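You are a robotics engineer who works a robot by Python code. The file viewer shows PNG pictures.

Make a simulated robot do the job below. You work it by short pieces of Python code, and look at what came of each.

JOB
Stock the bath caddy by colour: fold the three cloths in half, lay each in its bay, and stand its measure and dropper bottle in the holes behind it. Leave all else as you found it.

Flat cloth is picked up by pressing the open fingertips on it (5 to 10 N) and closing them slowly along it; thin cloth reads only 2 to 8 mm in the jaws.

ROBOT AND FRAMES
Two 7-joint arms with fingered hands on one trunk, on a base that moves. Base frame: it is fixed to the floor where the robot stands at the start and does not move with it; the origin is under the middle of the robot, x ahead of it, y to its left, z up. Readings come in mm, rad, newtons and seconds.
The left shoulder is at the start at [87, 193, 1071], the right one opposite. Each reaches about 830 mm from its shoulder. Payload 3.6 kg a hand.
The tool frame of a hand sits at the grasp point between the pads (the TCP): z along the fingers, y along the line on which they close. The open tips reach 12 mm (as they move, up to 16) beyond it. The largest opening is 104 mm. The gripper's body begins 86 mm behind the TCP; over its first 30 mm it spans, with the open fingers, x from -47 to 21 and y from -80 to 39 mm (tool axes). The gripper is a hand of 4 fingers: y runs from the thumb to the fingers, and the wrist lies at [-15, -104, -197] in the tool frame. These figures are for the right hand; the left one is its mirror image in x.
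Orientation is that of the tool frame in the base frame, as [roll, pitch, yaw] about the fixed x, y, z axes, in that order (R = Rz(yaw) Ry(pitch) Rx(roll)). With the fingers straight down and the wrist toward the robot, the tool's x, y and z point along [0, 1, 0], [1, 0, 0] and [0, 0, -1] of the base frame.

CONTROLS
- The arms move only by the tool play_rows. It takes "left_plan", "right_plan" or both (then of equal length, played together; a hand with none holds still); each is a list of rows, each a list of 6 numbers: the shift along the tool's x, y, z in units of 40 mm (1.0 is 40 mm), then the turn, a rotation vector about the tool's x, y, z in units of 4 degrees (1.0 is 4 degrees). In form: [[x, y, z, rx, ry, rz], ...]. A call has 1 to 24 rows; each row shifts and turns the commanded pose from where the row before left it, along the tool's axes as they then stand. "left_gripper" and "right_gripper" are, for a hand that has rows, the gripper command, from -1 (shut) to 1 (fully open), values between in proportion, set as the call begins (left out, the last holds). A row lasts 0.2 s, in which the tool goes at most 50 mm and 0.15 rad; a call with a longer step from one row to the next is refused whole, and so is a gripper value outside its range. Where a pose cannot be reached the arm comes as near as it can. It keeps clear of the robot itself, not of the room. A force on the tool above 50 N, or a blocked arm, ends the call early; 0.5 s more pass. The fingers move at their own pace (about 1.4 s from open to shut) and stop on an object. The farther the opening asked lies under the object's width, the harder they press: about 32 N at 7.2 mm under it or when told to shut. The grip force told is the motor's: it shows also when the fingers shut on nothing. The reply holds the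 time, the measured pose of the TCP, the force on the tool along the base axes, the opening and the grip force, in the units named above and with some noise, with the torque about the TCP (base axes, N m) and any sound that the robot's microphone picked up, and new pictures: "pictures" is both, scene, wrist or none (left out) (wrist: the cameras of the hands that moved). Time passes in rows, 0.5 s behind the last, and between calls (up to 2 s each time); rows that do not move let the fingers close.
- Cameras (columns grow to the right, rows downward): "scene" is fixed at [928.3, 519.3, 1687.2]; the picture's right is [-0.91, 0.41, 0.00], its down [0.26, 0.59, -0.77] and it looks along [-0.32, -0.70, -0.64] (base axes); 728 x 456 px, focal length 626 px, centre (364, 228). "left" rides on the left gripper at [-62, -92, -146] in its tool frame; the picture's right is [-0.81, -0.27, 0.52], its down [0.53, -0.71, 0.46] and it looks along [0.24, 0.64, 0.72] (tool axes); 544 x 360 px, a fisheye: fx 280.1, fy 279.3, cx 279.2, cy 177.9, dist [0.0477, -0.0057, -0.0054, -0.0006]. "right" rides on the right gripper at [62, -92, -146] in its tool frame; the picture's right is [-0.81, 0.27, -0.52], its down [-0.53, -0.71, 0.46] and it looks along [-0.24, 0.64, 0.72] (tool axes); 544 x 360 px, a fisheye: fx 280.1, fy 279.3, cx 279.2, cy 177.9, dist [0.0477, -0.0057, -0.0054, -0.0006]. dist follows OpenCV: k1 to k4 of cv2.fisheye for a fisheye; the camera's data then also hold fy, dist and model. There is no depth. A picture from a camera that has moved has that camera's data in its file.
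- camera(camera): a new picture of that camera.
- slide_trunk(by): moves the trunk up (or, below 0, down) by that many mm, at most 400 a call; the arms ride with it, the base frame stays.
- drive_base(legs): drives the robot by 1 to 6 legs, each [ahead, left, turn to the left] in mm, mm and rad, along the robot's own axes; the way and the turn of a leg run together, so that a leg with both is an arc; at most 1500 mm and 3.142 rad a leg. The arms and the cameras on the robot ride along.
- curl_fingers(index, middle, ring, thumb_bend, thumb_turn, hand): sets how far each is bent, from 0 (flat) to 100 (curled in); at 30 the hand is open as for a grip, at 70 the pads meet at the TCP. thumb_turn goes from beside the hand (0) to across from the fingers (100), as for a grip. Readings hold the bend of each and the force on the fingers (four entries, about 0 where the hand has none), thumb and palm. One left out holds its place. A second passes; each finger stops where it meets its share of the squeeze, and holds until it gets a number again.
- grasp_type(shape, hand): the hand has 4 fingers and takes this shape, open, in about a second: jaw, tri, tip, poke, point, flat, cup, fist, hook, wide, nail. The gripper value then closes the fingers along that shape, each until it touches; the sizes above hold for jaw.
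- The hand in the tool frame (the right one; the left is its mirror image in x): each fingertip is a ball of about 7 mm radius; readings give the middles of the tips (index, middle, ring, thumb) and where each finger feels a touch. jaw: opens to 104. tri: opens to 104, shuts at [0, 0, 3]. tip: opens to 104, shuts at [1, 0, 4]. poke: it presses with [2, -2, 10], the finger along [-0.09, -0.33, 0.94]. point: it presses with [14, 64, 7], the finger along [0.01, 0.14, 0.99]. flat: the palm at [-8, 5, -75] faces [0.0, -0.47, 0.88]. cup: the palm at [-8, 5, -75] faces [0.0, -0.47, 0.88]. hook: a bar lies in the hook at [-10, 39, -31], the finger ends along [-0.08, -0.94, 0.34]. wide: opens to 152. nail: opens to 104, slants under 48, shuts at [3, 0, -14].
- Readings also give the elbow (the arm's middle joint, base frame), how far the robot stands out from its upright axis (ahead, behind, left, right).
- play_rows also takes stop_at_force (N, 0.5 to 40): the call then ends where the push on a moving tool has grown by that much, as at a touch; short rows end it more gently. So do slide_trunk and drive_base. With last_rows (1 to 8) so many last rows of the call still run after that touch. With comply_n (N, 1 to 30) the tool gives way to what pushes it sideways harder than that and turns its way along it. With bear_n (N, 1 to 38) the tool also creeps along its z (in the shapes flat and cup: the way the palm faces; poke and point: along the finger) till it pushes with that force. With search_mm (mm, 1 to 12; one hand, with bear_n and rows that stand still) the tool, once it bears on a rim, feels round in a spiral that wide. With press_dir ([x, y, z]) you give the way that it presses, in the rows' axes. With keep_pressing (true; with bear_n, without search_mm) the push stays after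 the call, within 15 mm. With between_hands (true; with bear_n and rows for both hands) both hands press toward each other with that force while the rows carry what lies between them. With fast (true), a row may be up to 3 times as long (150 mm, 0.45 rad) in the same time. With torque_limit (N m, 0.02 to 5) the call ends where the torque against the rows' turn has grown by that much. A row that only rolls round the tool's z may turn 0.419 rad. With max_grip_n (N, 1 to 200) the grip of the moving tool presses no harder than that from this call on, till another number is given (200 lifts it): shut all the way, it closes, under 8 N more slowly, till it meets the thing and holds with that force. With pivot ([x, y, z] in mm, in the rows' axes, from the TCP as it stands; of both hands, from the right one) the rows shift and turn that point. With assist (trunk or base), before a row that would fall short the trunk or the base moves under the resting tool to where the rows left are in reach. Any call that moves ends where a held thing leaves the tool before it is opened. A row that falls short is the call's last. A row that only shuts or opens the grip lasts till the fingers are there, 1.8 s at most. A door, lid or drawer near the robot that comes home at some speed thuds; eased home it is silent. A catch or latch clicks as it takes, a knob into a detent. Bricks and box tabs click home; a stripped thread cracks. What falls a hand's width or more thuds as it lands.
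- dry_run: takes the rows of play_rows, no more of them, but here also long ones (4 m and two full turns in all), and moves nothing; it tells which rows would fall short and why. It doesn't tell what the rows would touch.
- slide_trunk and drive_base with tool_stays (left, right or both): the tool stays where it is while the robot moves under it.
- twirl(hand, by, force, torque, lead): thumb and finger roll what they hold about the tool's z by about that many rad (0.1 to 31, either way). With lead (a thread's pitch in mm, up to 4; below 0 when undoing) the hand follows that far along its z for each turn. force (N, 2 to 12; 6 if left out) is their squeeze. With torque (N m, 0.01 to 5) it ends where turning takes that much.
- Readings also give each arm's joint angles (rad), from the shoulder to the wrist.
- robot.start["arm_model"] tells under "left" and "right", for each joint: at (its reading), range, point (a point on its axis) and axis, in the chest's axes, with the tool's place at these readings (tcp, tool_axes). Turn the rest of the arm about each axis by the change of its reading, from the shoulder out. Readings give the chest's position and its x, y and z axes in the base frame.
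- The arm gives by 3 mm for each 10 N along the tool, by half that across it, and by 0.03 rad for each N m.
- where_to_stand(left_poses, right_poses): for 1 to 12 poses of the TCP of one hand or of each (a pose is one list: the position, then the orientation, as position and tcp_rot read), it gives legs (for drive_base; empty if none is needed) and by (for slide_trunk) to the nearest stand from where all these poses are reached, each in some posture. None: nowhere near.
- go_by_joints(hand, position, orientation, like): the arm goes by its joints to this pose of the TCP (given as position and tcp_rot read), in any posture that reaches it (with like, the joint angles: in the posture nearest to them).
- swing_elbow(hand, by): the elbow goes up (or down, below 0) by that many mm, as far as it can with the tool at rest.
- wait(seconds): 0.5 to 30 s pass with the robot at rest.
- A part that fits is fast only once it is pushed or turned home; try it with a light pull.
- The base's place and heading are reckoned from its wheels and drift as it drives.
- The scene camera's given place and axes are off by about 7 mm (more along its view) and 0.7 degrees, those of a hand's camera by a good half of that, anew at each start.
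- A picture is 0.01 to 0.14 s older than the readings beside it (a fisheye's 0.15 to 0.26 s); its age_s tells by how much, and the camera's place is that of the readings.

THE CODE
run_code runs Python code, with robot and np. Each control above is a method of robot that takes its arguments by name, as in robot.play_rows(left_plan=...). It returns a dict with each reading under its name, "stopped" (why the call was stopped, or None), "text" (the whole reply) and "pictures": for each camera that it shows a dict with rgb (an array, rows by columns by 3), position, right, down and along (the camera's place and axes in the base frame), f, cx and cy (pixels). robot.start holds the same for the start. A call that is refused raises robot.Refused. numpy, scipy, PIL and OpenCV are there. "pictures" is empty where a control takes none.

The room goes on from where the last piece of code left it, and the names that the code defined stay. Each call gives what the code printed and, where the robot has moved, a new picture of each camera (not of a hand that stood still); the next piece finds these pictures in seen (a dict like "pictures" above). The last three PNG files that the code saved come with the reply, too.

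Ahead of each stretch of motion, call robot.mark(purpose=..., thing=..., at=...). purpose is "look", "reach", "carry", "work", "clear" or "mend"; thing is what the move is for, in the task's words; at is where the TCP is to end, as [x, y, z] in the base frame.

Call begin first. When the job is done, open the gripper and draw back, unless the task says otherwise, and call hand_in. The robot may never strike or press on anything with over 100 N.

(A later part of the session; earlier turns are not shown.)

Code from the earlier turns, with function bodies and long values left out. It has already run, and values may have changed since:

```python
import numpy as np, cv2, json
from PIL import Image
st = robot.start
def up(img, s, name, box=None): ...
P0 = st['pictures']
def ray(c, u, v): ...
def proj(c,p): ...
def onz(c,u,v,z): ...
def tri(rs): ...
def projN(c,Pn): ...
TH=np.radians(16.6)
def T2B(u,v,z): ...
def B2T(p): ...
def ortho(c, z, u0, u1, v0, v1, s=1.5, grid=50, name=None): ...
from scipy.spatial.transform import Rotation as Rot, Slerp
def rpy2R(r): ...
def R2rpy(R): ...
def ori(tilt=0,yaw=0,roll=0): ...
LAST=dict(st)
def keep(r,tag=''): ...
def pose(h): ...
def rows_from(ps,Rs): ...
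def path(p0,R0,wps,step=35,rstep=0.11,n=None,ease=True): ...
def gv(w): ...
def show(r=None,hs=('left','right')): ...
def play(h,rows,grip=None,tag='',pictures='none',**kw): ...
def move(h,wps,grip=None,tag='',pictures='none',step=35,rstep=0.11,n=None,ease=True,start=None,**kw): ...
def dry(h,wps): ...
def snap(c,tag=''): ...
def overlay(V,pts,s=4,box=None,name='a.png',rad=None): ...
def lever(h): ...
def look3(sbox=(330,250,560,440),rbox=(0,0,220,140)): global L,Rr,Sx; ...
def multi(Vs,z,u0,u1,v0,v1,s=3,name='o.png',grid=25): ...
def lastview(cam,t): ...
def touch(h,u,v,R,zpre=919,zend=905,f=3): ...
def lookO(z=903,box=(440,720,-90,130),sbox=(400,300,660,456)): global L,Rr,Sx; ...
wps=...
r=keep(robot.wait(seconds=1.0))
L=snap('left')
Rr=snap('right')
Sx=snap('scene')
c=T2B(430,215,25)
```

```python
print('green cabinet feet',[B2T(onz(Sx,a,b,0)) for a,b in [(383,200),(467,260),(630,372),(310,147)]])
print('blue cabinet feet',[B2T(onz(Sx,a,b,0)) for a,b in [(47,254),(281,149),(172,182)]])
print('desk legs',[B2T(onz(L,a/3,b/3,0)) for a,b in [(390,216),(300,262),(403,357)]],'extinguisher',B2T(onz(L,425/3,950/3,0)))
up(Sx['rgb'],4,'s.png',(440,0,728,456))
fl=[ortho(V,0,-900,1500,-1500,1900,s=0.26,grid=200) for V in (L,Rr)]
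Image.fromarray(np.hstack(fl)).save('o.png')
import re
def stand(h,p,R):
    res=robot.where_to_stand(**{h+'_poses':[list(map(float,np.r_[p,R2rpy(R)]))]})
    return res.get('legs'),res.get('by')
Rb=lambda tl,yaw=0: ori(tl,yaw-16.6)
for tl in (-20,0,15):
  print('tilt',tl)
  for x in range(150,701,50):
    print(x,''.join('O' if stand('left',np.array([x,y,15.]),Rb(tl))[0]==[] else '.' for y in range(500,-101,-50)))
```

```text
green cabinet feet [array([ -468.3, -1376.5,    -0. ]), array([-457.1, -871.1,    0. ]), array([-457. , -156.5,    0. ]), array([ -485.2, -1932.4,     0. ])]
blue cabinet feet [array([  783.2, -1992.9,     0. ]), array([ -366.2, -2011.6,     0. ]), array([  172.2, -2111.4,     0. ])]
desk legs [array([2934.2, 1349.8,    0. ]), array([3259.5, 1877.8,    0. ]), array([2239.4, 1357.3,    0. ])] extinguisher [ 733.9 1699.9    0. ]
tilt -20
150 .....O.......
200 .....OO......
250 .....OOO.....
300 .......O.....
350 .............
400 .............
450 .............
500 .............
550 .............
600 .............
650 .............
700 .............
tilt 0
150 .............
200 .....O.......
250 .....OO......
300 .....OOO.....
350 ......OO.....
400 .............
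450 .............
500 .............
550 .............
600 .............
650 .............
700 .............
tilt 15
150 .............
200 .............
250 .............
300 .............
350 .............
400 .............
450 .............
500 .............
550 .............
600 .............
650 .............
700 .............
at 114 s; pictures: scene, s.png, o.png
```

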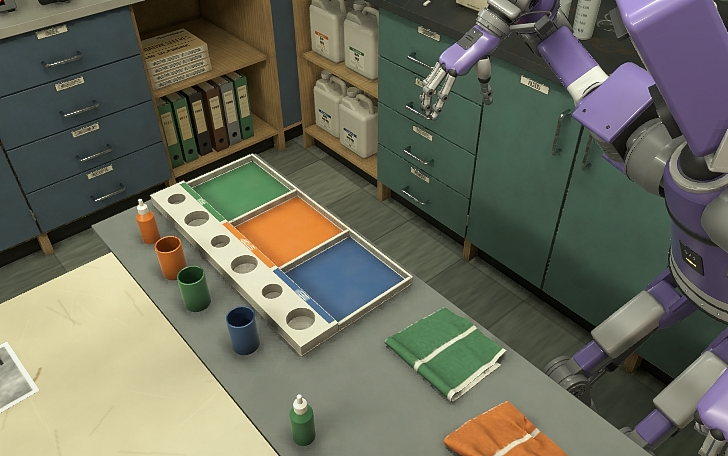

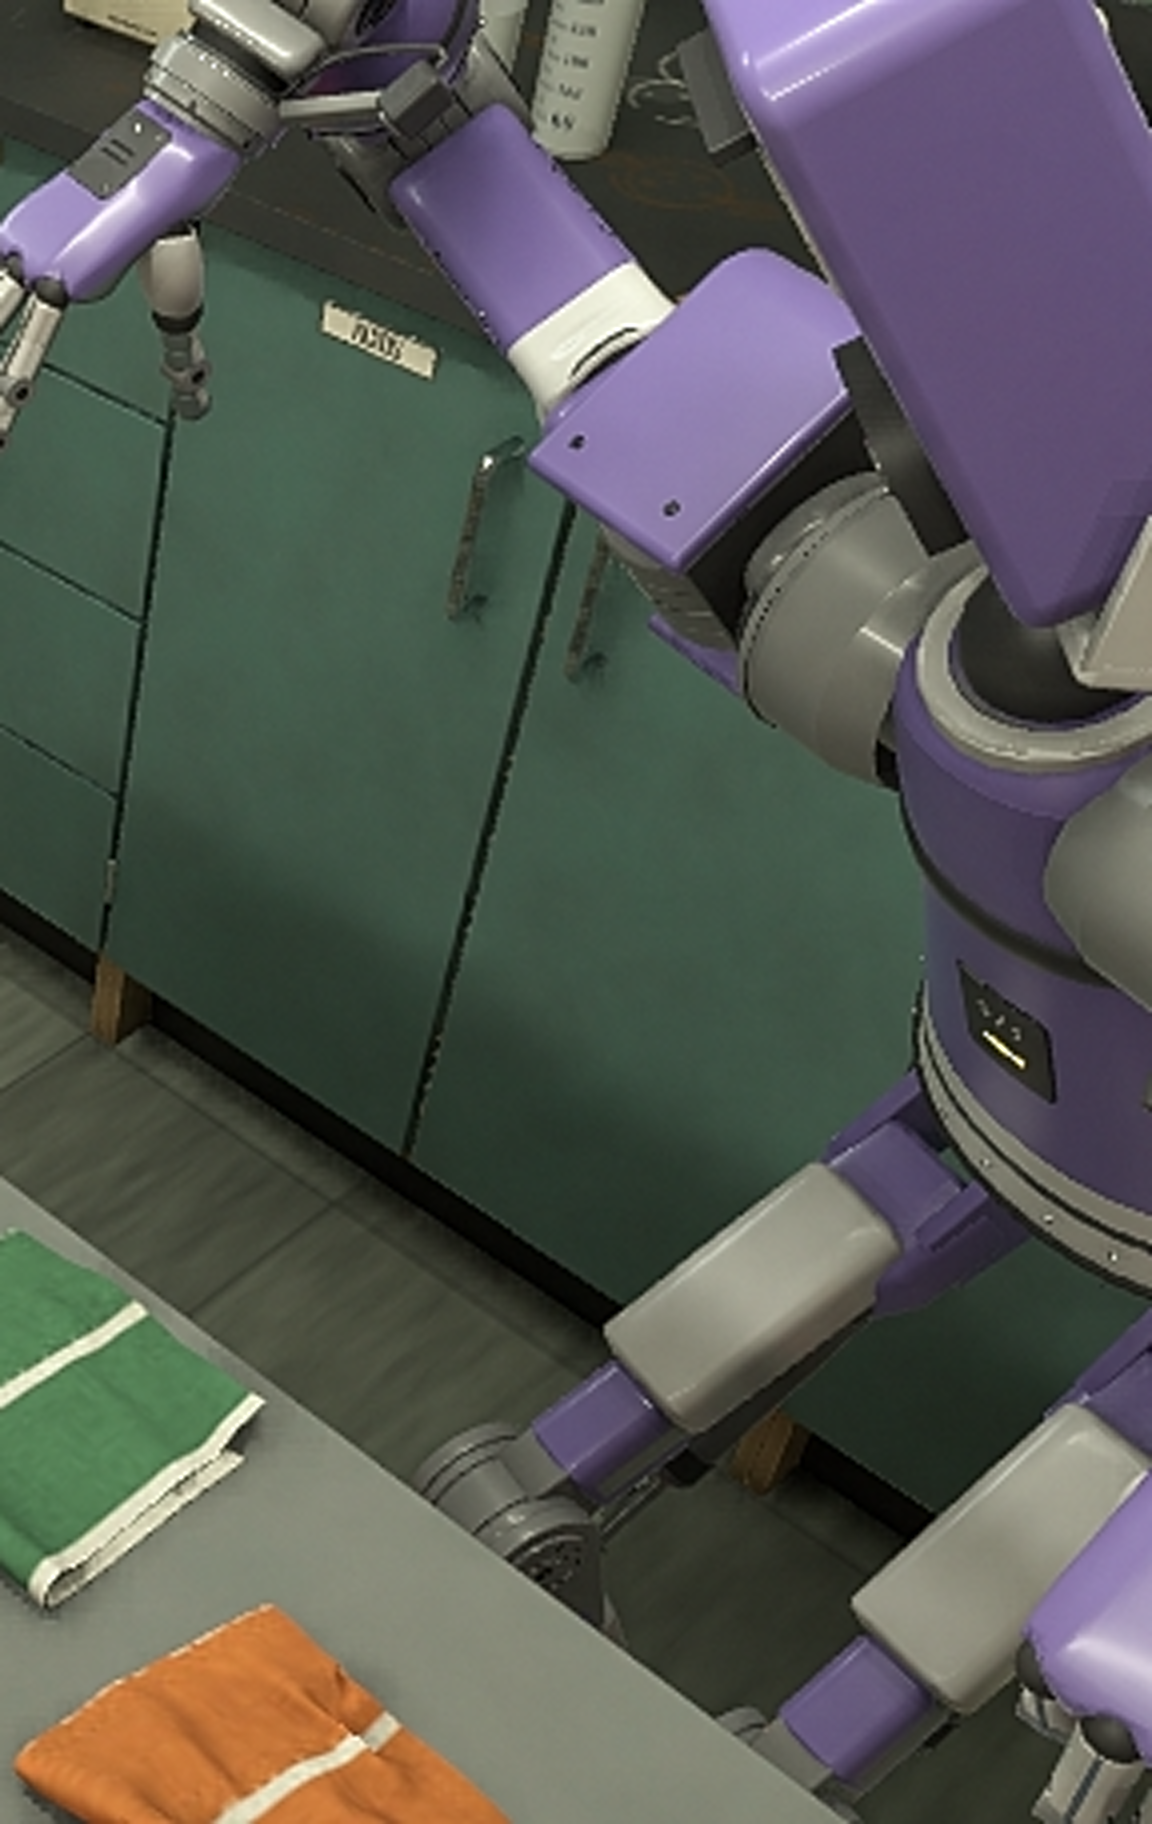

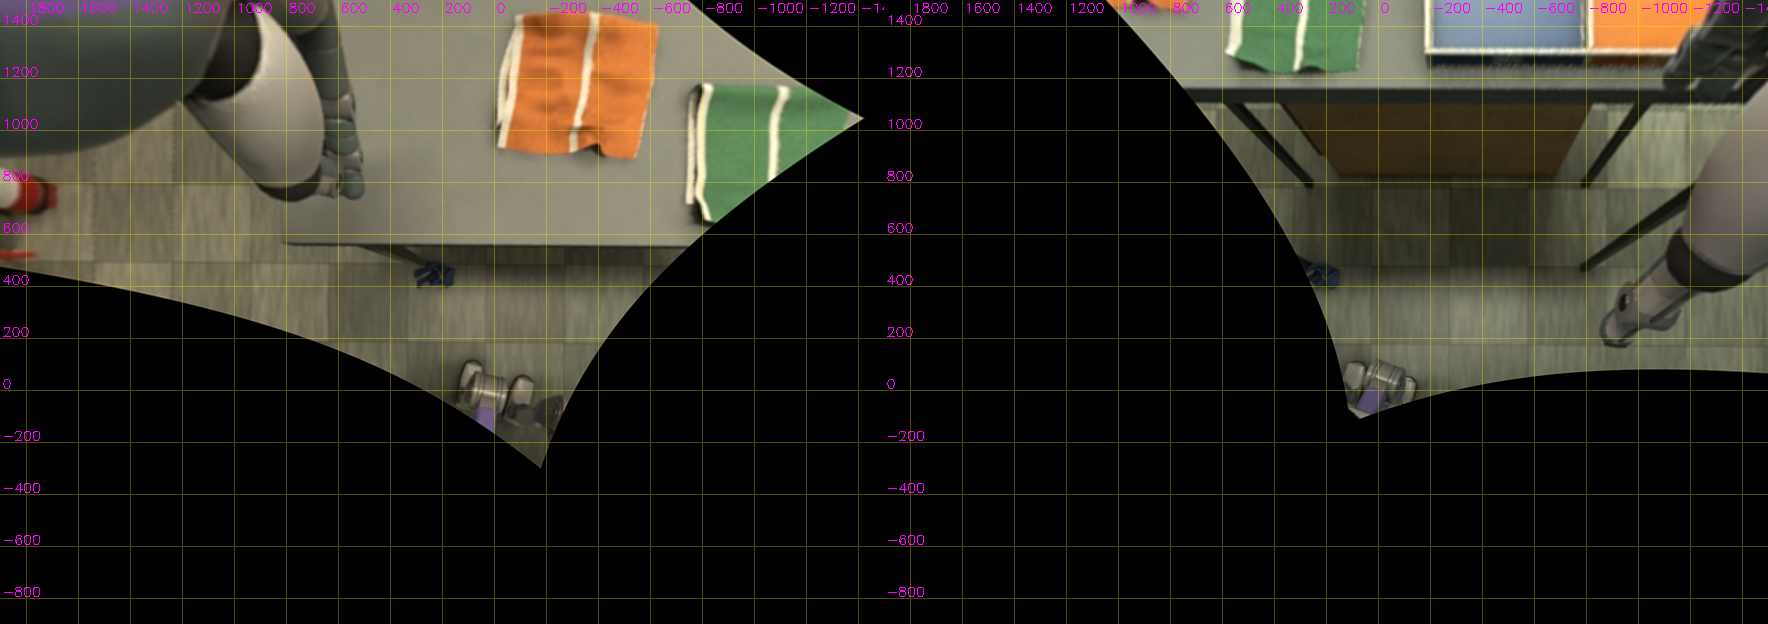

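```python
def fk(h,q):
    m=st['arm_model'][h]; T=np.eye(4); pts=[]
    for i in range(7):
        a=np.array(m['axis'][i]); a=a/np.linalg.norm(a); p=np.array(m['point'][i])
        pts.append(T[:3,:3]@p+T[:3,3])
        Rj=Rot.from_rotvec(a*(q[i]-m['at'][i])).as_matrix(); Tj=np.eye(4); Tj[:3,:3]=Rj; Tj[:3,3]=p-Rj@p
        T=T@Tj
    tcp=T[:3,:3]@np.array(m['tcp'])+T[:3,3]; A=T[:3,:3]@np.array(m['tool_axes']).T
    return tcp,A,np.array(pts)
def chest():
    return np.array(LAST['chest position']),np.array(LAST['chest axes']).T
def armpts(h):
    c,C=chest(); t,A,pts=fk(h,LAST[h+'_joint angles']); return c+C@t, C@A, (C@pts.T).T+c
for h in ('left','right'):
    t,A,pts=armpts(h); print(h,t,LAST[h+'_position']); print(pts[[1,3,5]])
for wp in ([(np.array([330,-330,900.]),Rb(0)),(np.array([290,-300,700.]),Rb(0)),(np.array([230,-250,480.]),Rb(0))],
           [(np.array([340,-380,900.]),Rb(0)),(np.array([300,-360,700.]),Rb(0)),(np.array([230,-250,450.]),Rb(0))]):
    print(dry('right',wp))
print(dry('left',[(np.array([480,130,1090.]),Rb(0))]))
```

```text
left [ 394.4  316.3 1027.2] [394.0, 318.0, 1028.2]
[[  86.   191.6 1069.3]
 [ 163.3  493.8 1099.9]
 [ 340.8  316.5 1244.3]]
right [ 347.4 -338.7 1104.7] [347.5, -336.8, 1104.7]
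[[  86.  -193.6 1069.3]
 [  51.3 -497.1 1139.2]
 [ 242.8 -353.4 1301.9]]
right hand would fall short: row 1, 2, 3 (row 1: joint 4 at its end (1 is at the shoulder); short by 83.0 mm and 0.0 rad; another posture of the arm reaches the last pose; with assist the robot looks for a place from which the rows are in reach)
right fingertips at the last pose, as now bent (base frame): [[289.0, -245.0, 478.0], [290.0, -262.0, 477.0], [290.0, -279.0, 481.0], [172.0, -251.0, 479.0]]
right hand would fall short: row 3 (row 3: joint 5, 7 at its end (1 is at the shoulder); short by 72.0 mm and 0.017 rad; another posture of the arm reaches the last pose; with assist the robot looks for a place from which the rows are in reach)
right fingertips at the last pose, as now bent (base frame): [[289.0, -245.0, 448.0], [290.0, -262.0, 447.0], [290.0, -279.0, 451.0], [172.0, -251.0, 449.0]]
every row is in reach
left fingertips at the last pose, as now bent (base frame): [[479.0, 126.0, 1088.0], [487.0, 140.0, 1085.0], [485.0, 157.0, 1090.0], [482.0, 134.0, 1091.0]]
at 114 s; pictures: scene
```

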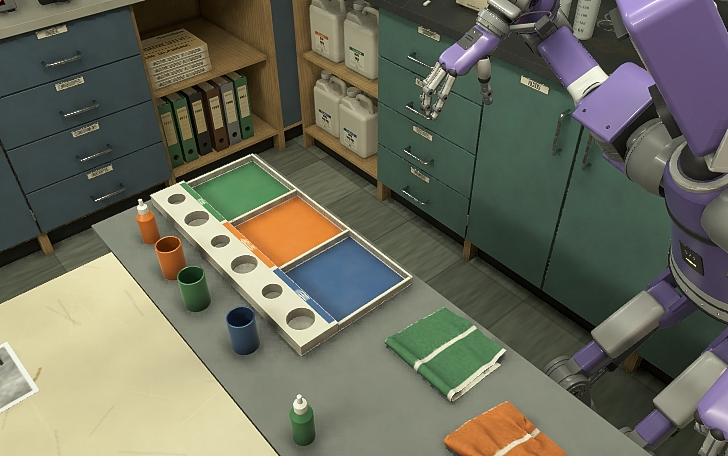

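```python
from scipy.optimize import least_squares
def ik(h,p,R,c,C,q0,w=0.02,elbow=None):
    m=st['arm_model'][h]; rg=np.array(m['range'])
    def f(q):
        t,A,pts=fk(h,q); e=[(c+C@t-p)/10, Rot.from_matrix((C@A).T@R).as_rotvec()*20, w*(q-q0)]
        if elbow is not None: e.append((c+C@pts[3]-elbow)/2000)
        return np.concatenate(e)
    s=least_squares(f,np.clip(q0,rg[:,0]+1e-3,rg[:,1]-1e-3),bounds=(rg[:,0],rg[:,1]))
    t,A,pts=fk(h,s.x); return s.x,np.linalg.norm(c+C@t-p),c+C@pts[3]
np.set_printoptions(precision=2)
c,C=chest()
rng=np.random.default_rng(0)
for yaw in (0,45,-45):
  print('yaw',yaw)
  sols=[]
  for k in range(14):
    q0=np.array([0.3,0.3,rng.uniform(-1.2,1.2),1.4,rng.uniform(-2.8,2.8),rng.uniform(-1,1),rng.uniform(-2.9,2.9)])
    q,e,el=ik('right',np.array([230,-250,480.]),Rb(0,yaw),c,C,q0,elbow=np.array([-50,-300,800.]))
    if e<1: sols.append((q,el))
  for q,el in sols[:5]: print(q,el)
for yaw in (-60,-30,30,60,90):
    print(yaw,dry('right',[(np.array([340,-390,900.]),Rb(0,yaw/3)),(np.array([300,-370,700.]),Rb(0,yaw*2/3)),(np.array([240,-300,550.]),Rb(0,yaw)),(np.array([220,-240,430.]),Rb(0,yaw))]).split('\n')[0])
np.set_printoptions(precision=1)
```

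```text
yaw 0
[-0.19  0.51 -0.18  1.88  2.86  0.45 -2.36] [ -89.84 -340.09  855.38]
[-0.22  0.31 -0.02  1.88  0.04 -0.42  0.27] [-109.83 -288.47  843.94]
[-0.2   0.48 -0.16  1.88 -0.24 -0.44  0.71] [ -93.48 -333.06  853.71]
[-0.2   0.5  -0.18  1.88 -0.27 -0.44  0.76] [ -90.93 -338.01  854.87]
[-0.22  0.29  0.    1.88  0.08 -0.42  0.22] [-111.23 -282.42  842.69]
yaw 45
[-0.09  0.3   0.19  1.78  1.09 -0.84 -1.31] [ -79.91 -291.82  822.39]
[-0.09  0.32  0.18  1.78  1.09 -0.82 -1.3 ] [ -79.68 -296.06  823.96]
[-0.1   0.33  0.16  1.78 -2.05  0.81  1.85] [ -79.42 -300.16  825.54]
[-0.1   0.35  0.15  1.78  1.1  -0.79 -1.28] [ -78.93 -304.46  827.13]
[ 1.35 -0.31  2.3   1.78  2.86  1.72  0.22] [ 280.59 -120.1   835.  ]
yaw -45
[-0.08  0.37 -0.34  1.9  -0.66 -1.05  1.6 ] [ -77.65 -298.55  823.65]
[-0.08  0.39 -0.36  1.9  -0.66 -1.06  1.62] [ -75.45 -302.5   823.92]
[-0.09  0.36 -0.33  1.9  -0.66 -1.03  1.58] [ -79.93 -294.24  823.38]
[-0.07  0.41 -0.37  1.9   2.49  1.07 -1.51] [ -72.95 -306.89  824.27]
[-0.08  0.39 -0.36  1.9   2.49  1.06 -1.52] [ -75.32 -302.84  823.98]
-60 right hand would fall short: row 1, 2, 3, 4 (row 1: joint 4 at its end (1 is at the shoulder); short by 45.0 mm and 0.07 rad; another posture of the arm reaches the last pose; with assist the robot looks for a place from which the rows are in reach)
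-30 right hand would fall short: row 2, 3, 4 (row 2: joint 4 at its end (1 is at the shoulder); short by 185.0 mm and 0.157 rad; another posture of the arm reaches the last pose; with assist the robot looks for a place from which the rows are in reach)
30 right hand would fall short: row 2, 3, 4 (row 2: joint 7 at its end (1 is at the shoulder); short by 195.0 mm and 0.175 rad; another posture of the arm reaches the last pose; with assist the robot looks for a place from which the rows are in reach)
60 right hand would fall short: row 1, 2, 3, 4 (row 1: joint 7 at its end (1 is at the shoulder); short by 60.0 mm and 0.105 rad; another posture of the arm reaches the last pose; with assist the robot looks for a place from which the rows are in reach)
90 right hand would fall short: row 1, 2, 3, 4 (row 1: joint 7 at its end (1 is at the shoulder); short by 90.0 mm and 0.227 rad; another posture of the arm reaches the last pose; with assist the robot looks for a place from which the rows are in reach)
at 114 s; pictures: scene
```

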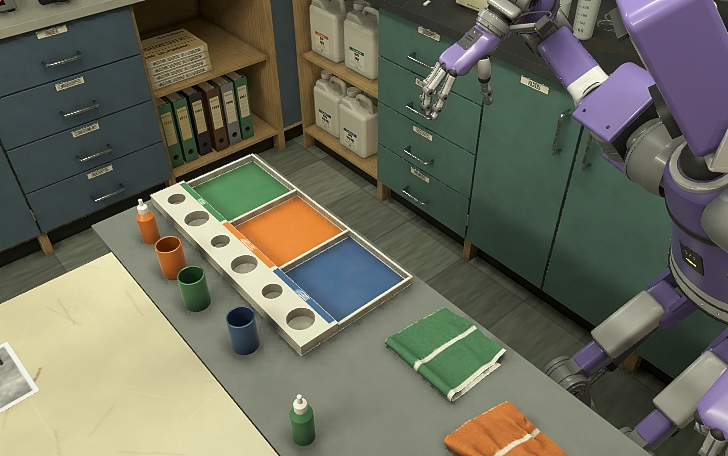

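```python
c,C=chest()
tgt=np.array([235,-290,470.])
qg,e,el=ik('right',tgt,Rb(0,0),c,C,np.array([-0.2,0.48,-0.16,1.88,-0.24,-0.44,0.71]),elbow=np.array([-80,-320,830.])); print(np.round(qg,2).tolist(),e,el)
q0=np.array(LAST['right_joint angles'])
for s in np.linspace(0,1,11):
    t,A,pts=fk('right',q0+(qg-q0)*s); P=c+C@t
    d=np.linalg.norm(np.cross(P-pose('right')[0],(tgt-pose('right')[0])/np.linalg.norm(tgt-pose('right')[0])))
    print(round(s,1),'tcp T',B2T(P),'wrist',B2T(c+C@pts[5]),'elbow',B2T(c+C@pts[3]),'dev',round(d))
```

```text
[-0.19, 0.45, -0.03, 1.8, 0.08, -0.35, 0.38] 0.0006399461202755115 [ -92.2 -329.5  850.4]
0.0 tcp T [ 236.1 -423.9 1104.7] wrist [ 131.7 -408.  1301.9] elbow [ -92.8 -491.  1139.2] dev 2
0.1 tcp T [ 288.9 -363.5 1079.4] wrist [ 179.4 -436.8 1260.2] elbow [ -58.4 -508.6 1111.6] dev 79
0.2 tcp T [ 329.9 -316.4 1073.6] wrist [ 219.5 -460.3 1204.5] elbow [ -32.2 -517.7 1073.8] dev 141
0.3 tcp T [ 368.9 -298.4 1075.6] wrist [ 248.8 -476.9 1137.1] elbow [ -16.7 -517.8 1029.4] dev 182
0.4 tcp T [ 409.1 -314.5 1064.7] wrist [ 264.4 -485.1 1061. ] elbow [ -13.1 -508.4  982.2] dev 205
0.5 tcp T [ 443.6 -356.6 1020.9] wrist [ 264.3 -484.   980.1] elbow [ -21.7 -489.7  936.5] dev 225
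0.6 tcp T [ 458.2 -406.6  935.2] wrist [ 247.5 -472.7  899.2] elbow [ -41.7 -462.2  896.4] dev 244
0.7 tcp T [ 437.8 -443.1  814.4] wrist [ 214.4 -451.1  823. ] elbow [ -70.8 -427.   865.5] dev 247
0.8 tcp T [ 374.5 -448.7  679.4] wrist [ 166.4 -419.4  756.3] elbow [-106.4 -385.3  846.6] dev 212
0.9 tcp T [ 271.5 -415.4  556.9] wrist [ 106.4 -378.5  703.3] elbow [-144.9 -338.9  841.3] dev 128
1.0 tcp T [ 142.4 -345.1  470. ] wrist [  38.  -329.7  667.3] elbow [-182.5 -289.4  850.4] dev 0
at 114 s; pictures: none, as the robot has not moved
```

```python
for mid,yaw,tl in [((260,-540,800),0,0),((240,-520,700),0,-10),((230,-500,640),-20,-10),((240,-480,620),0,-20),((220,-480,600),-30,0)]:
    mid=np.array(mid,float)
    print(mid,yaw,tl,dry('right',[(np.array([310,-480,950.]),Rb(tl/2,yaw/2)),(mid,Rb(tl,yaw))]).split('\n')[0][:150])
    q=np.array(LAST['right_joint angles']); p0,R0=pose('right')
    for s in np.linspace(0.1,1,10):
        q,e,el=ik('right',p0+(mid-p0)*s,Rb(tl*s,yaw*s),c,C,q)
    print(np.round(q,2).tolist(),round(e,1),el)
    U=[B2T(c+C@fk('right',q+(qg-q)*s)[0]) for s in np.linspace(0,1,11)]; U=np.array(U); print('  max u',U[:,0].max(),'z at it',U[U[:,0].argmax(),2],'max z',U[:,2].max())
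```

```text
[ 260. -540.  800.] 0 0 right hand would fall short: row 1, 2 (row 1: joint 7 at its end (1 is at the shoulder); short by 41.0 mm and 0.0 rad; another posture of the arm reac
[0.69, 2.29, -1.36, 1.99, -2.07, -0.45, -2.45] 0.0 [  75.1 -447.  1253.4]
  max u 297.1026768210123 z at it 648.3952733348519 max z 800.0000238611653
[ 240. -520.  700.] 0 -10 right hand would fall short: row 1, 2 (row 1: joint 7 at its end (1 is at the shoulder); short by 31.0 mm and 0.017 rad; another posture of the arm re
[0.64, 2.04, -1.31, 1.95, -1.82, -0.2, -2.76] 0.0 [  88.9 -484.7 1185.2]
  max u 287.5579259569129 z at it 608.5271337966127 max z 700.0000247451644
[ 230. -500.  640.] -20 -10 every row is in reach
[2.08, 2.05, -2.33, 1.99, -2.44, 0.41, -2.3] 0.0 [ -40.7 -480.  1060.2]
  max u 405.082829704954 z at it 660.7248062765307 max z 681.4566379059652
[ 240. -480.  620.] 0 -20 right hand would fall short: row 1, 2 (row 1: joint 7 at its end (1 is at the shoulder); short by 28.0 mm and 0.017 rad; another posture of the arm re
[1.54, 1.78, -1.94, 1.9, -2.06, 0.32, -2.71] 0.0 [  49.8 -504.6 1082.3]
  max u 376.7036012397803 z at it 617.2694729592133 max z 638.7758321756477
[ 220. -480.  600.] -30 0 every row is in reach
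[2.65, 2.57, -2.57, 2.01, -2.61, 0.59, -2.61] 5.3 [-127.  -376.9  930.7]
  max u 425.50513876233117 z at it 726.5037429792219 max z 764.558739579742
at 114 s; pictures: scene
```

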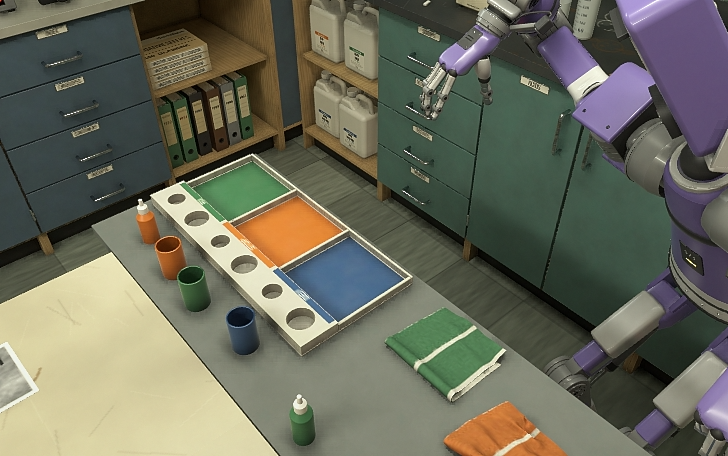

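```python
def move2(wl,wr,gl=None,gr=None,step=35,rstep=0.11,pictures='none',tag='',**kw):
    pl,pr=pose('left'),pose('right')
    n=max(len(path(*pl,wl,step,rstep)),len(path(*pr,wr,step,rstep)))
    while True:
        a=path(*pl,wl,step,rstep,n=n); b=path(*pr,wr,step,rstep,n=n)
        if len(a)==len(b)==n: break
        n=max(len(a),len(b))
    for i in range(0,n,24):
        k=dict(left_plan=a[i:i+24],right_plan=b[i:i+24])
        if i==0:
            if gl is not None: k['left_gripper']=gl
            if gr is not None: k['right_gripper']=gr
        if i+24>=n and pictures!='none': k['pictures']=pictures
        r=keep(robot.play_rows(**k,**kw),tag)
        if r['stopped']: break
    return r
robot.mark(purpose="mend",thing="blue cloth",at=T2B(420,280,25).tolist())
r=move2([(np.array([480,130,1090.]),Rb(0))],[(np.array([310,-480,950.]),Rb(-5,-10)),(np.array([230,-500,640.]),Rb(-10,-20))],gl=gv(70),gr=gv(70),max_grip_n=200)
show(r); print(LAST['right_joint angles'],LAST['right_elbow'],LAST['stands out'])
c,C=chest(); q=np.array(LAST['right_joint angles'])
for s in np.linspace(0,1,6):
    t,A,pts=fk('right',q+(qg-q)*s); print('tcp T',B2T(c+C@t),'wrist',B2T(c+C@pts[5]),'elbow',B2T(c+C@pts[3]))
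```

```text
left T [ 497.   -14.2 1091.1] z [  -1.    0. -100.] y [ 96. -28.  -1.] F [ 0.4 -0.3 -0.2] w 69.0 gf 0.0 ff [0.0, 0.1, 0.0, 0.0, 0.0, 0.1]
right T [  78.5 -545.   642.4] z [-14.  10. -99.] y [ 79. -58. -17.] F [ 0.   0.1 -0.5] w 71.0 gf 0.0 ff [0.0, 0.1, 0.0, 0.0, 0.0, 0.0]
[2.138, 2.084, -2.351, 1.991, -2.386, 0.435, -2.391] [-48.7, -475.5, 1055.0] [551.0, 284.0, 465.0, 576.0]
tcp T [  76.7 -546.2  641. ] wrist [  11.8 -517.2  853.1] elbow [-183.5 -441.5 1052.9]
tcp T [ 220.8 -494.4  678.8] wrist [ 108.3 -528.6  869.2] elbow [ -92.  -499.7 1076. ]
tcp T [ 352.3 -379.3  689.1] wrist [ 191.4 -465.4  818.6] elbow [ -17.3 -515.  1012.9]
tcp T [ 409.3 -324.7  666.6] wrist [ 212.3 -381.9  756. ] elbow [ -11.4 -478.3  912.2]
tcp T [ 346.1 -339.   569.2] wrist [ 167.2 -334.6  703.4] elbow [ -79.5 -396.8  841.5]
tcp T [ 142.3 -345.   470. ] wrist [  38.  -329.6  667.3] elbow [-182.5 -289.3  850.4]
at 118 s; pictures: scene, right, left
```

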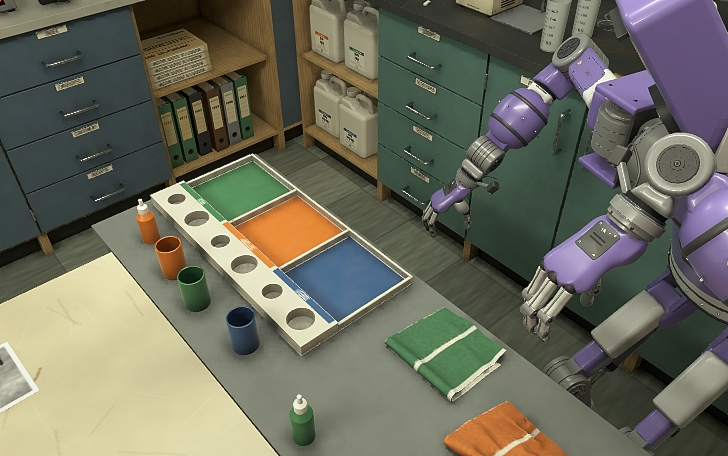

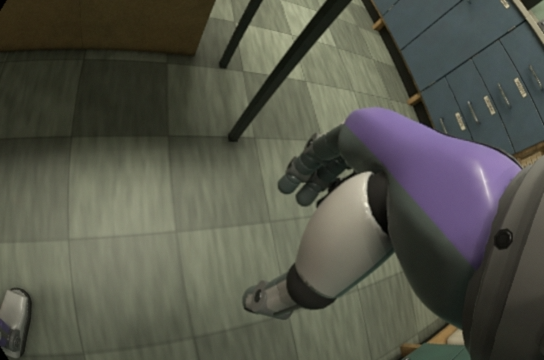

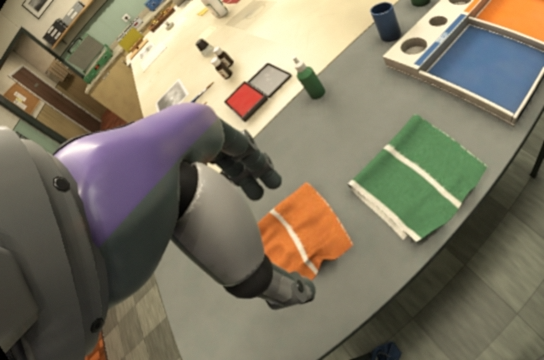

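```python
try:
    r=keep(robot.go_by_joints(hand='right',position=[235,-290,470],orientation=[float(x) for x in R2rpy(Rb(0,0))],like=[float(x) for x in qg]))
    show(r); print(LAST['right_joint angles'],LAST['right_elbow'],LAST['stands out'])
except robot.Refused as e: print('refused',e)
```

```text
left T [ 497.   -14.1 1091. ] z [  -1.    0. -100.] y [ 96. -28.  -1.] F [ 0.7  0.1 -0.3] w 69.0 gf 0.1 ff [0.0, 0.0, 0.0, 0.0, 0.0, 0.0]
right T [ 141.1 -345.7  470. ] z [   0.    0. -100.] y [ 96. -29.   0.] F [-0.  -0.5 -0.4] w 71.0 gf 0.1 ff [0.0, 0.0, 0.0, 0.1, 0.1, 0.0]
[-0.192, 0.44, -0.019, 1.791, 0.117, -0.342, 0.33] [-94.3, -324.4, 852.6] [551.0, 284.0, 465.0, 399.0]
at 122 s; pictures: scene, right
```

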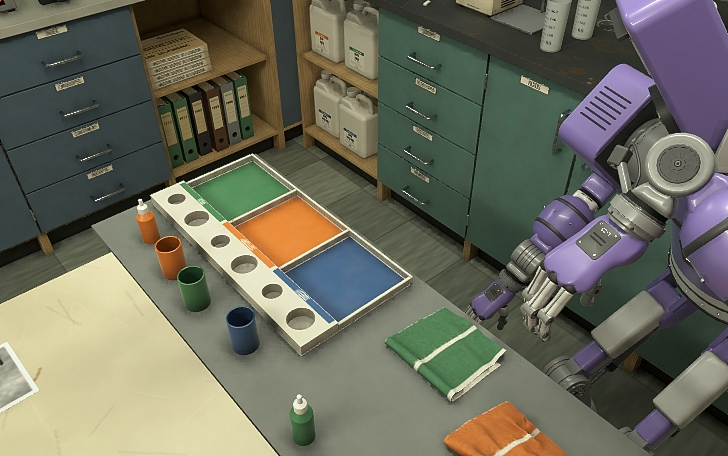

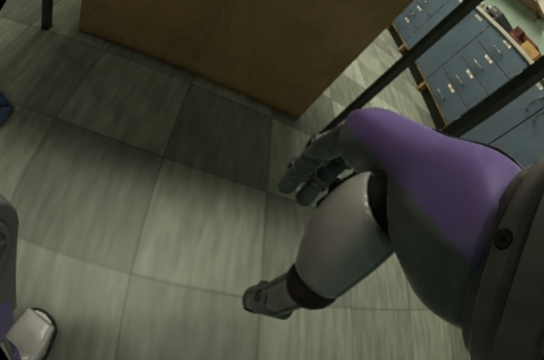

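```python
def leg_to(u,v,phi_deg):
    x,y,hd=LAST['robot x, y, heading']; d=T2B(u,v,0)[:2]-np.array([x,y]); th=np.radians(phi_deg)+TH-hd
    a=-(hd+th/2); Rm=np.array([[np.cos(a),-np.sin(a)],[np.sin(a),np.cos(a)]]); k=np.sinc(th/2/np.pi)
    return [float(z) for z in np.r_[Rm@d/k,th]]
def base():
    x,y,hd=LAST['robot x, y, heading']; return B2T(np.array([x,y,0.]))[:2], round(float(np.degrees(hd-TH)),1)
lg=leg_to(0,272,45); print(lg)
r=keep(robot.drive_base(legs=[lg])); show(r); print(base(),LAST['stands out'])
L=snap('left'); Rr=snap('right'); up(L['rgb'],3,'l.png'); up(Rr['rgb'],3,'r.png')
```

```text
[73.12388276215628, 276.3254087735635, 1.0761228192285068]
left T [ 253.   712.7 1090.8] z [  -0.   -0. -100.] y [71. 71. -0.] F [ 0.7  0.1 -0.1] w 69.0 gf 0.1 ff [0.0, 0.1, 0.0, 0.0, 0.0, 0.0]
right T [373.5 241.4 470.5] z [   0.    0. -100.] y [71. 70.  0.] F [0.9 0.2 0.4] w 71.0 gf 0.0 ff [0.0, 0.0, 0.0, 0.1, 0.1, 0.1]
(array([  3.6, 288.1]), 44.7) [551.0, 284.0, 465.0, 399.0]
at 126 s; pictures: scene, right, left, l.png, r.png
```

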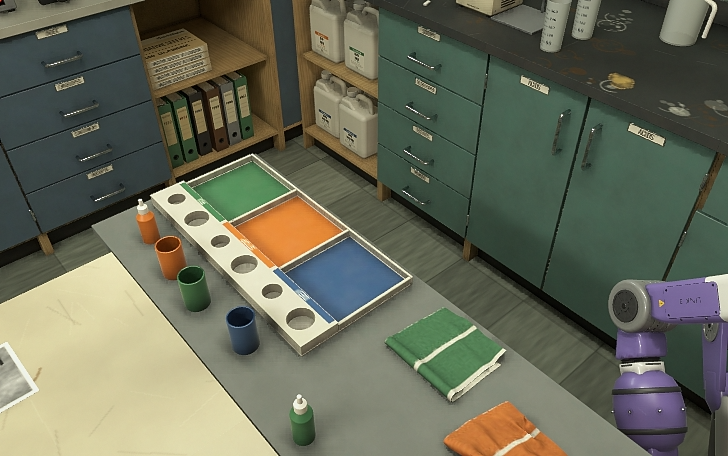

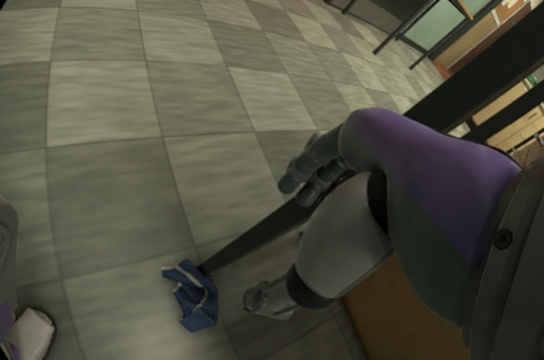

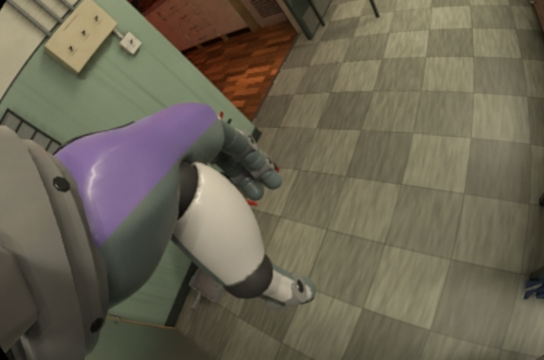

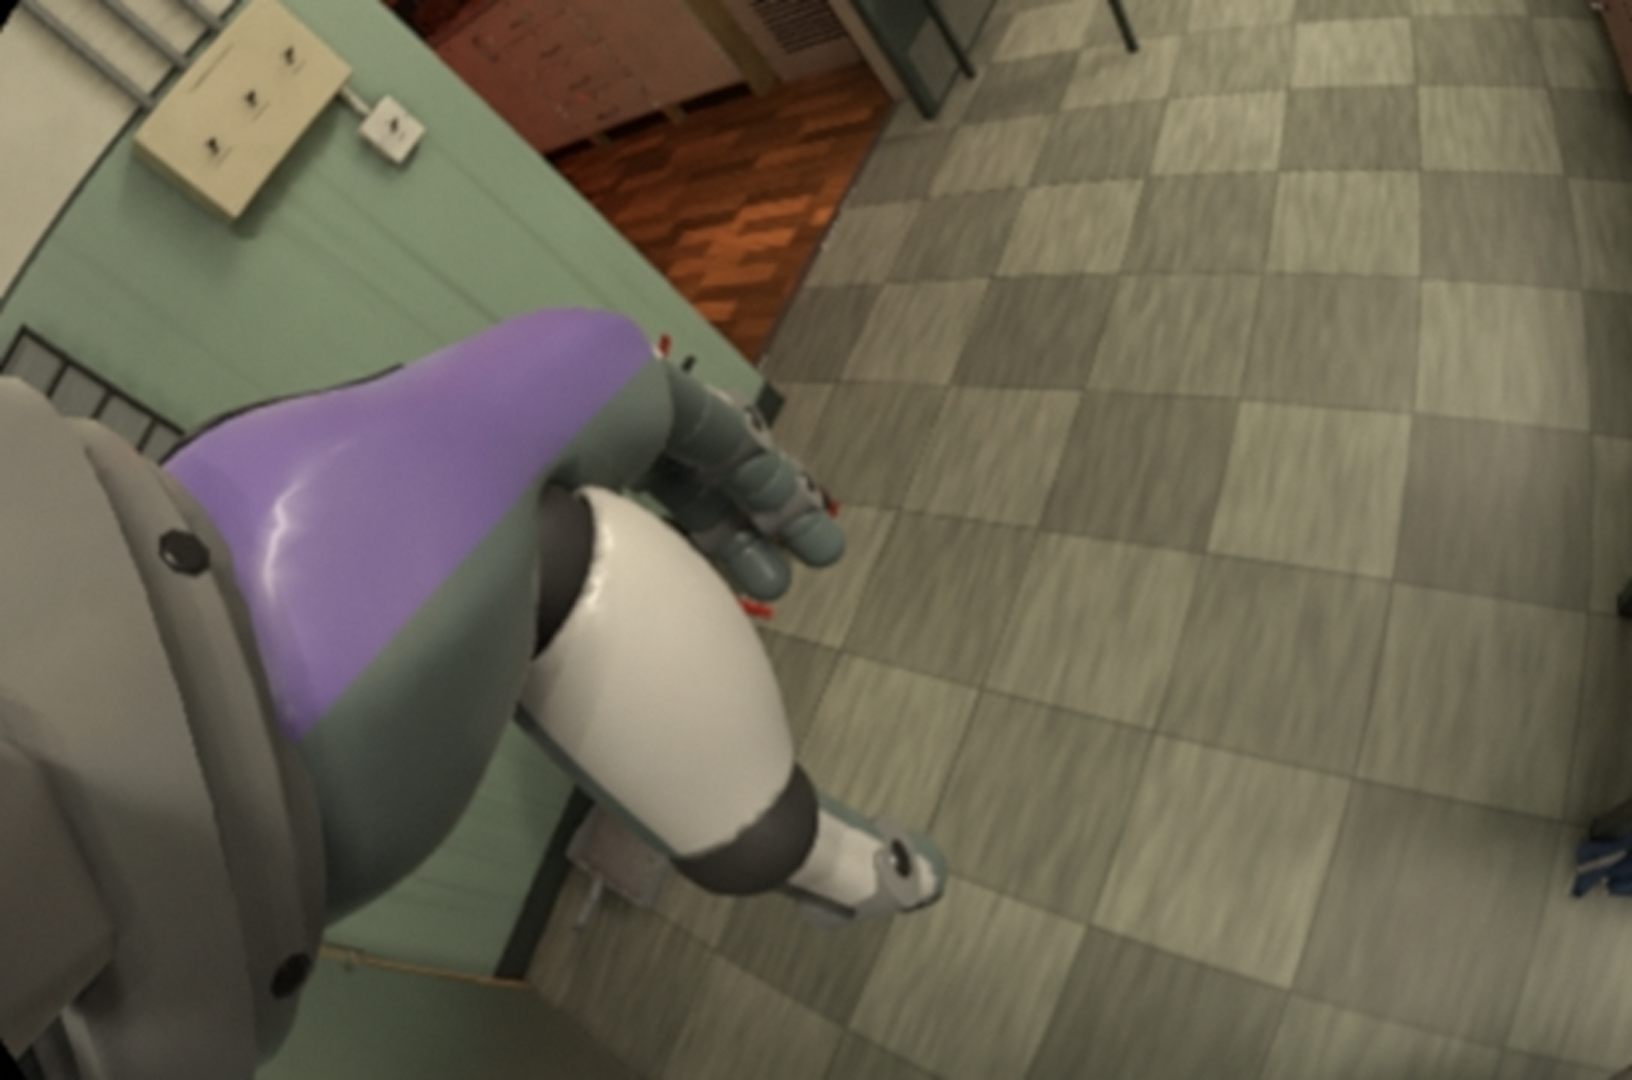

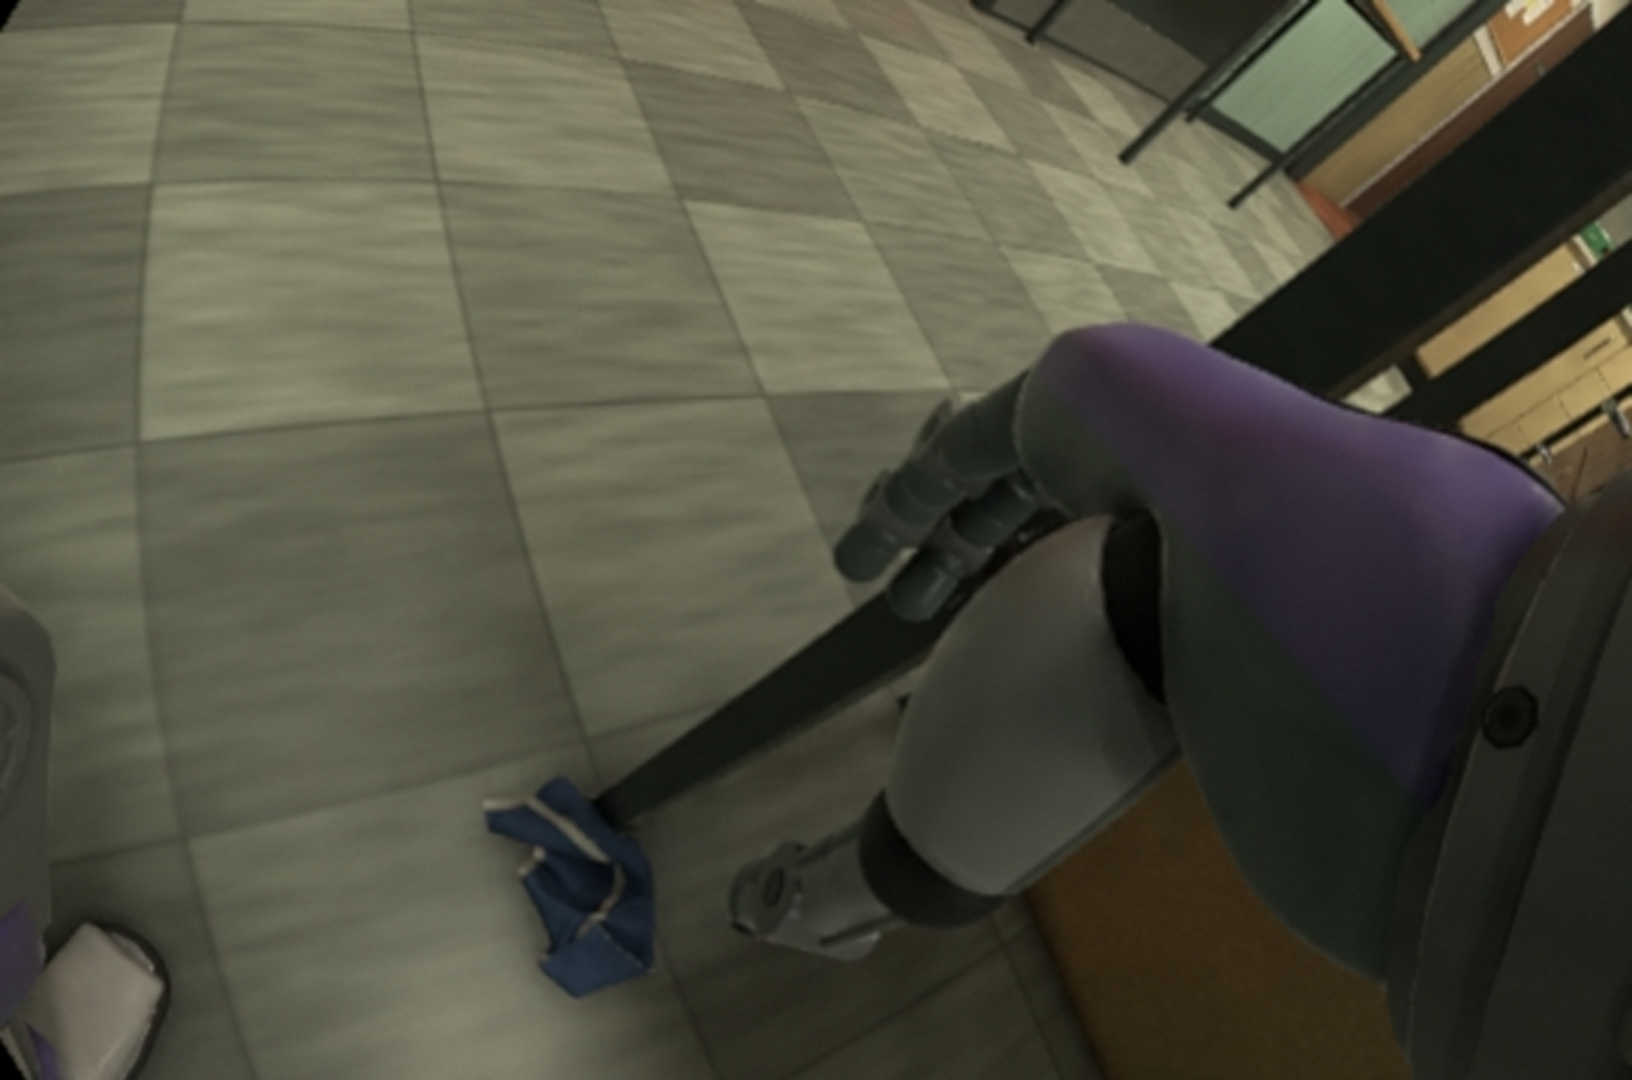

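```python
print('leg foot',B2T(onz(Rr,612/3,815/3,0)))
def body():
    c,C=chest(); t,A,pts=armpts('right')
    print('chest',B2T(c),'pitch',round(float(np.degrees(np.arcsin(-C[2,0]))),1),'R shoulder',B2T(pts[1]),'elbow',B2T(pts[3]),'wrist',B2T(pts[5]),'out',LAST['stands out'],LAST['trunk travel left (down, up)'],base(),LAST['right_joint angles'])
r=keep(robot.slide_trunk(by=-170)); show(r); body()
```

```text
leg foot [482.6 268.5   0. ]
left T [252.1 713.  920.6] z [   0.   -0. -100.] y [71. 70. -0.] F [ 0.9 -0.8  0.1] w 69.0 gf 0.0 ff [0.0, 0.0, 0.0, 0.1, 0.0, 0.0]
right T [373.5 241.4 300.2] z [   0.    0. -100.] y [71. 70.  0.] F [0.2 0.1 0.3] w 71.0 gf 0.0 ff [0.1, 0.1, 0.0, 0.0, 0.0, 0.1]
chest [ 83.2 364.7 907.1] pitch 43.5 R shoulder [228.9 238.  893.3] elbow [164.7   3.9 695.2] wrist [307.9 158.3 496.6] out [551.0, 299.0, 461.0, 389.0] [-130.0, 406.0] (array([  3.4, 288.3]), 44.7) [-0.157, 0.396, 0.033, 1.831, 0.145, -0.269, 0.255]
at 128 s; pictures: scene, right, left
```

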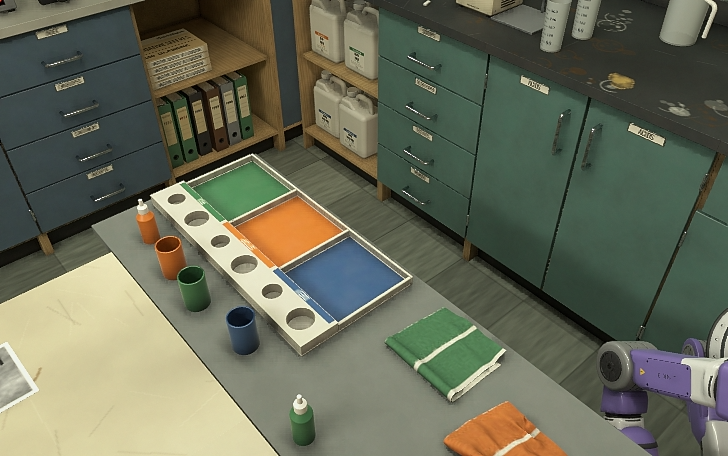

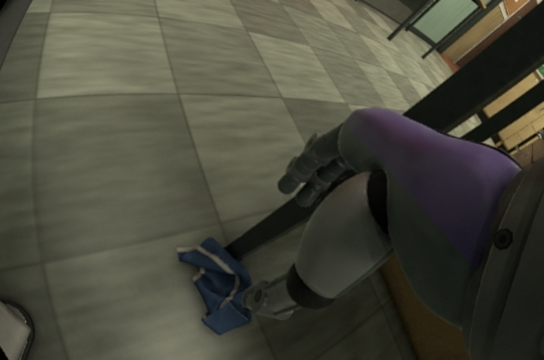

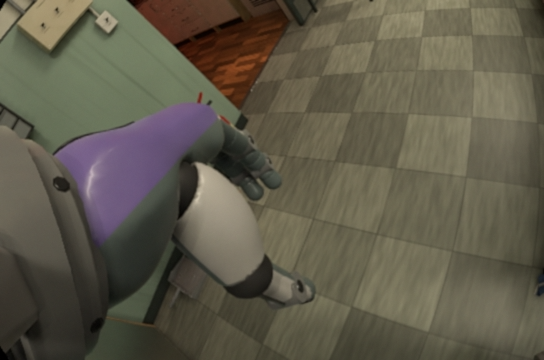

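```python
r=keep(robot.slide_trunk(by=-130)); show(r); body()
Rr=snap('right'); up(Rr['rgb'],3,'r.png')
def bright(im,g=0.6): return (255*(im/255.)**g).astype(np.uint8)
Image.fromarray(bright(np.hstack([ortho(V,12,340,560,110,370,s=3.2,grid=25) for V in (Rr,lastview('right',128))]))).save('o.png')
```

```text
left T [253.2 711.6 791.4] z [   0.   -0. -100.] y [71. 70. -0.] F [0.2 1.1 0.5] w 69.0 gf 0.0 ff [0.1, 0.1, 0.1, 0.0, 0.0, 0.0]
right T [372.4 242.6 170.7] z [   0.    0. -100.] y [71. 70.  0.] F [-0.  -0.5  0.6] w 71.0 gf 0.1 ff [0.0, 0.0, 0.1, 0.1, 0.1, 0.1]
chest [107.6 387.4 789.1] pitch 47.6 R shoulder [252.6 259.9 774.3] elbow [172.5  23.2 585.3] wrist [308.8 157.2 367.9] out [551.0, 290.0, 471.0, 380.0] [0.0, 536.0] (array([  3.4, 288.3]), 44.7) [-0.138, 0.363, 0.044, 1.782, 0.176, -0.171, 0.188]
at 130 s; pictures: scene, right, left, r.png, o.png
```

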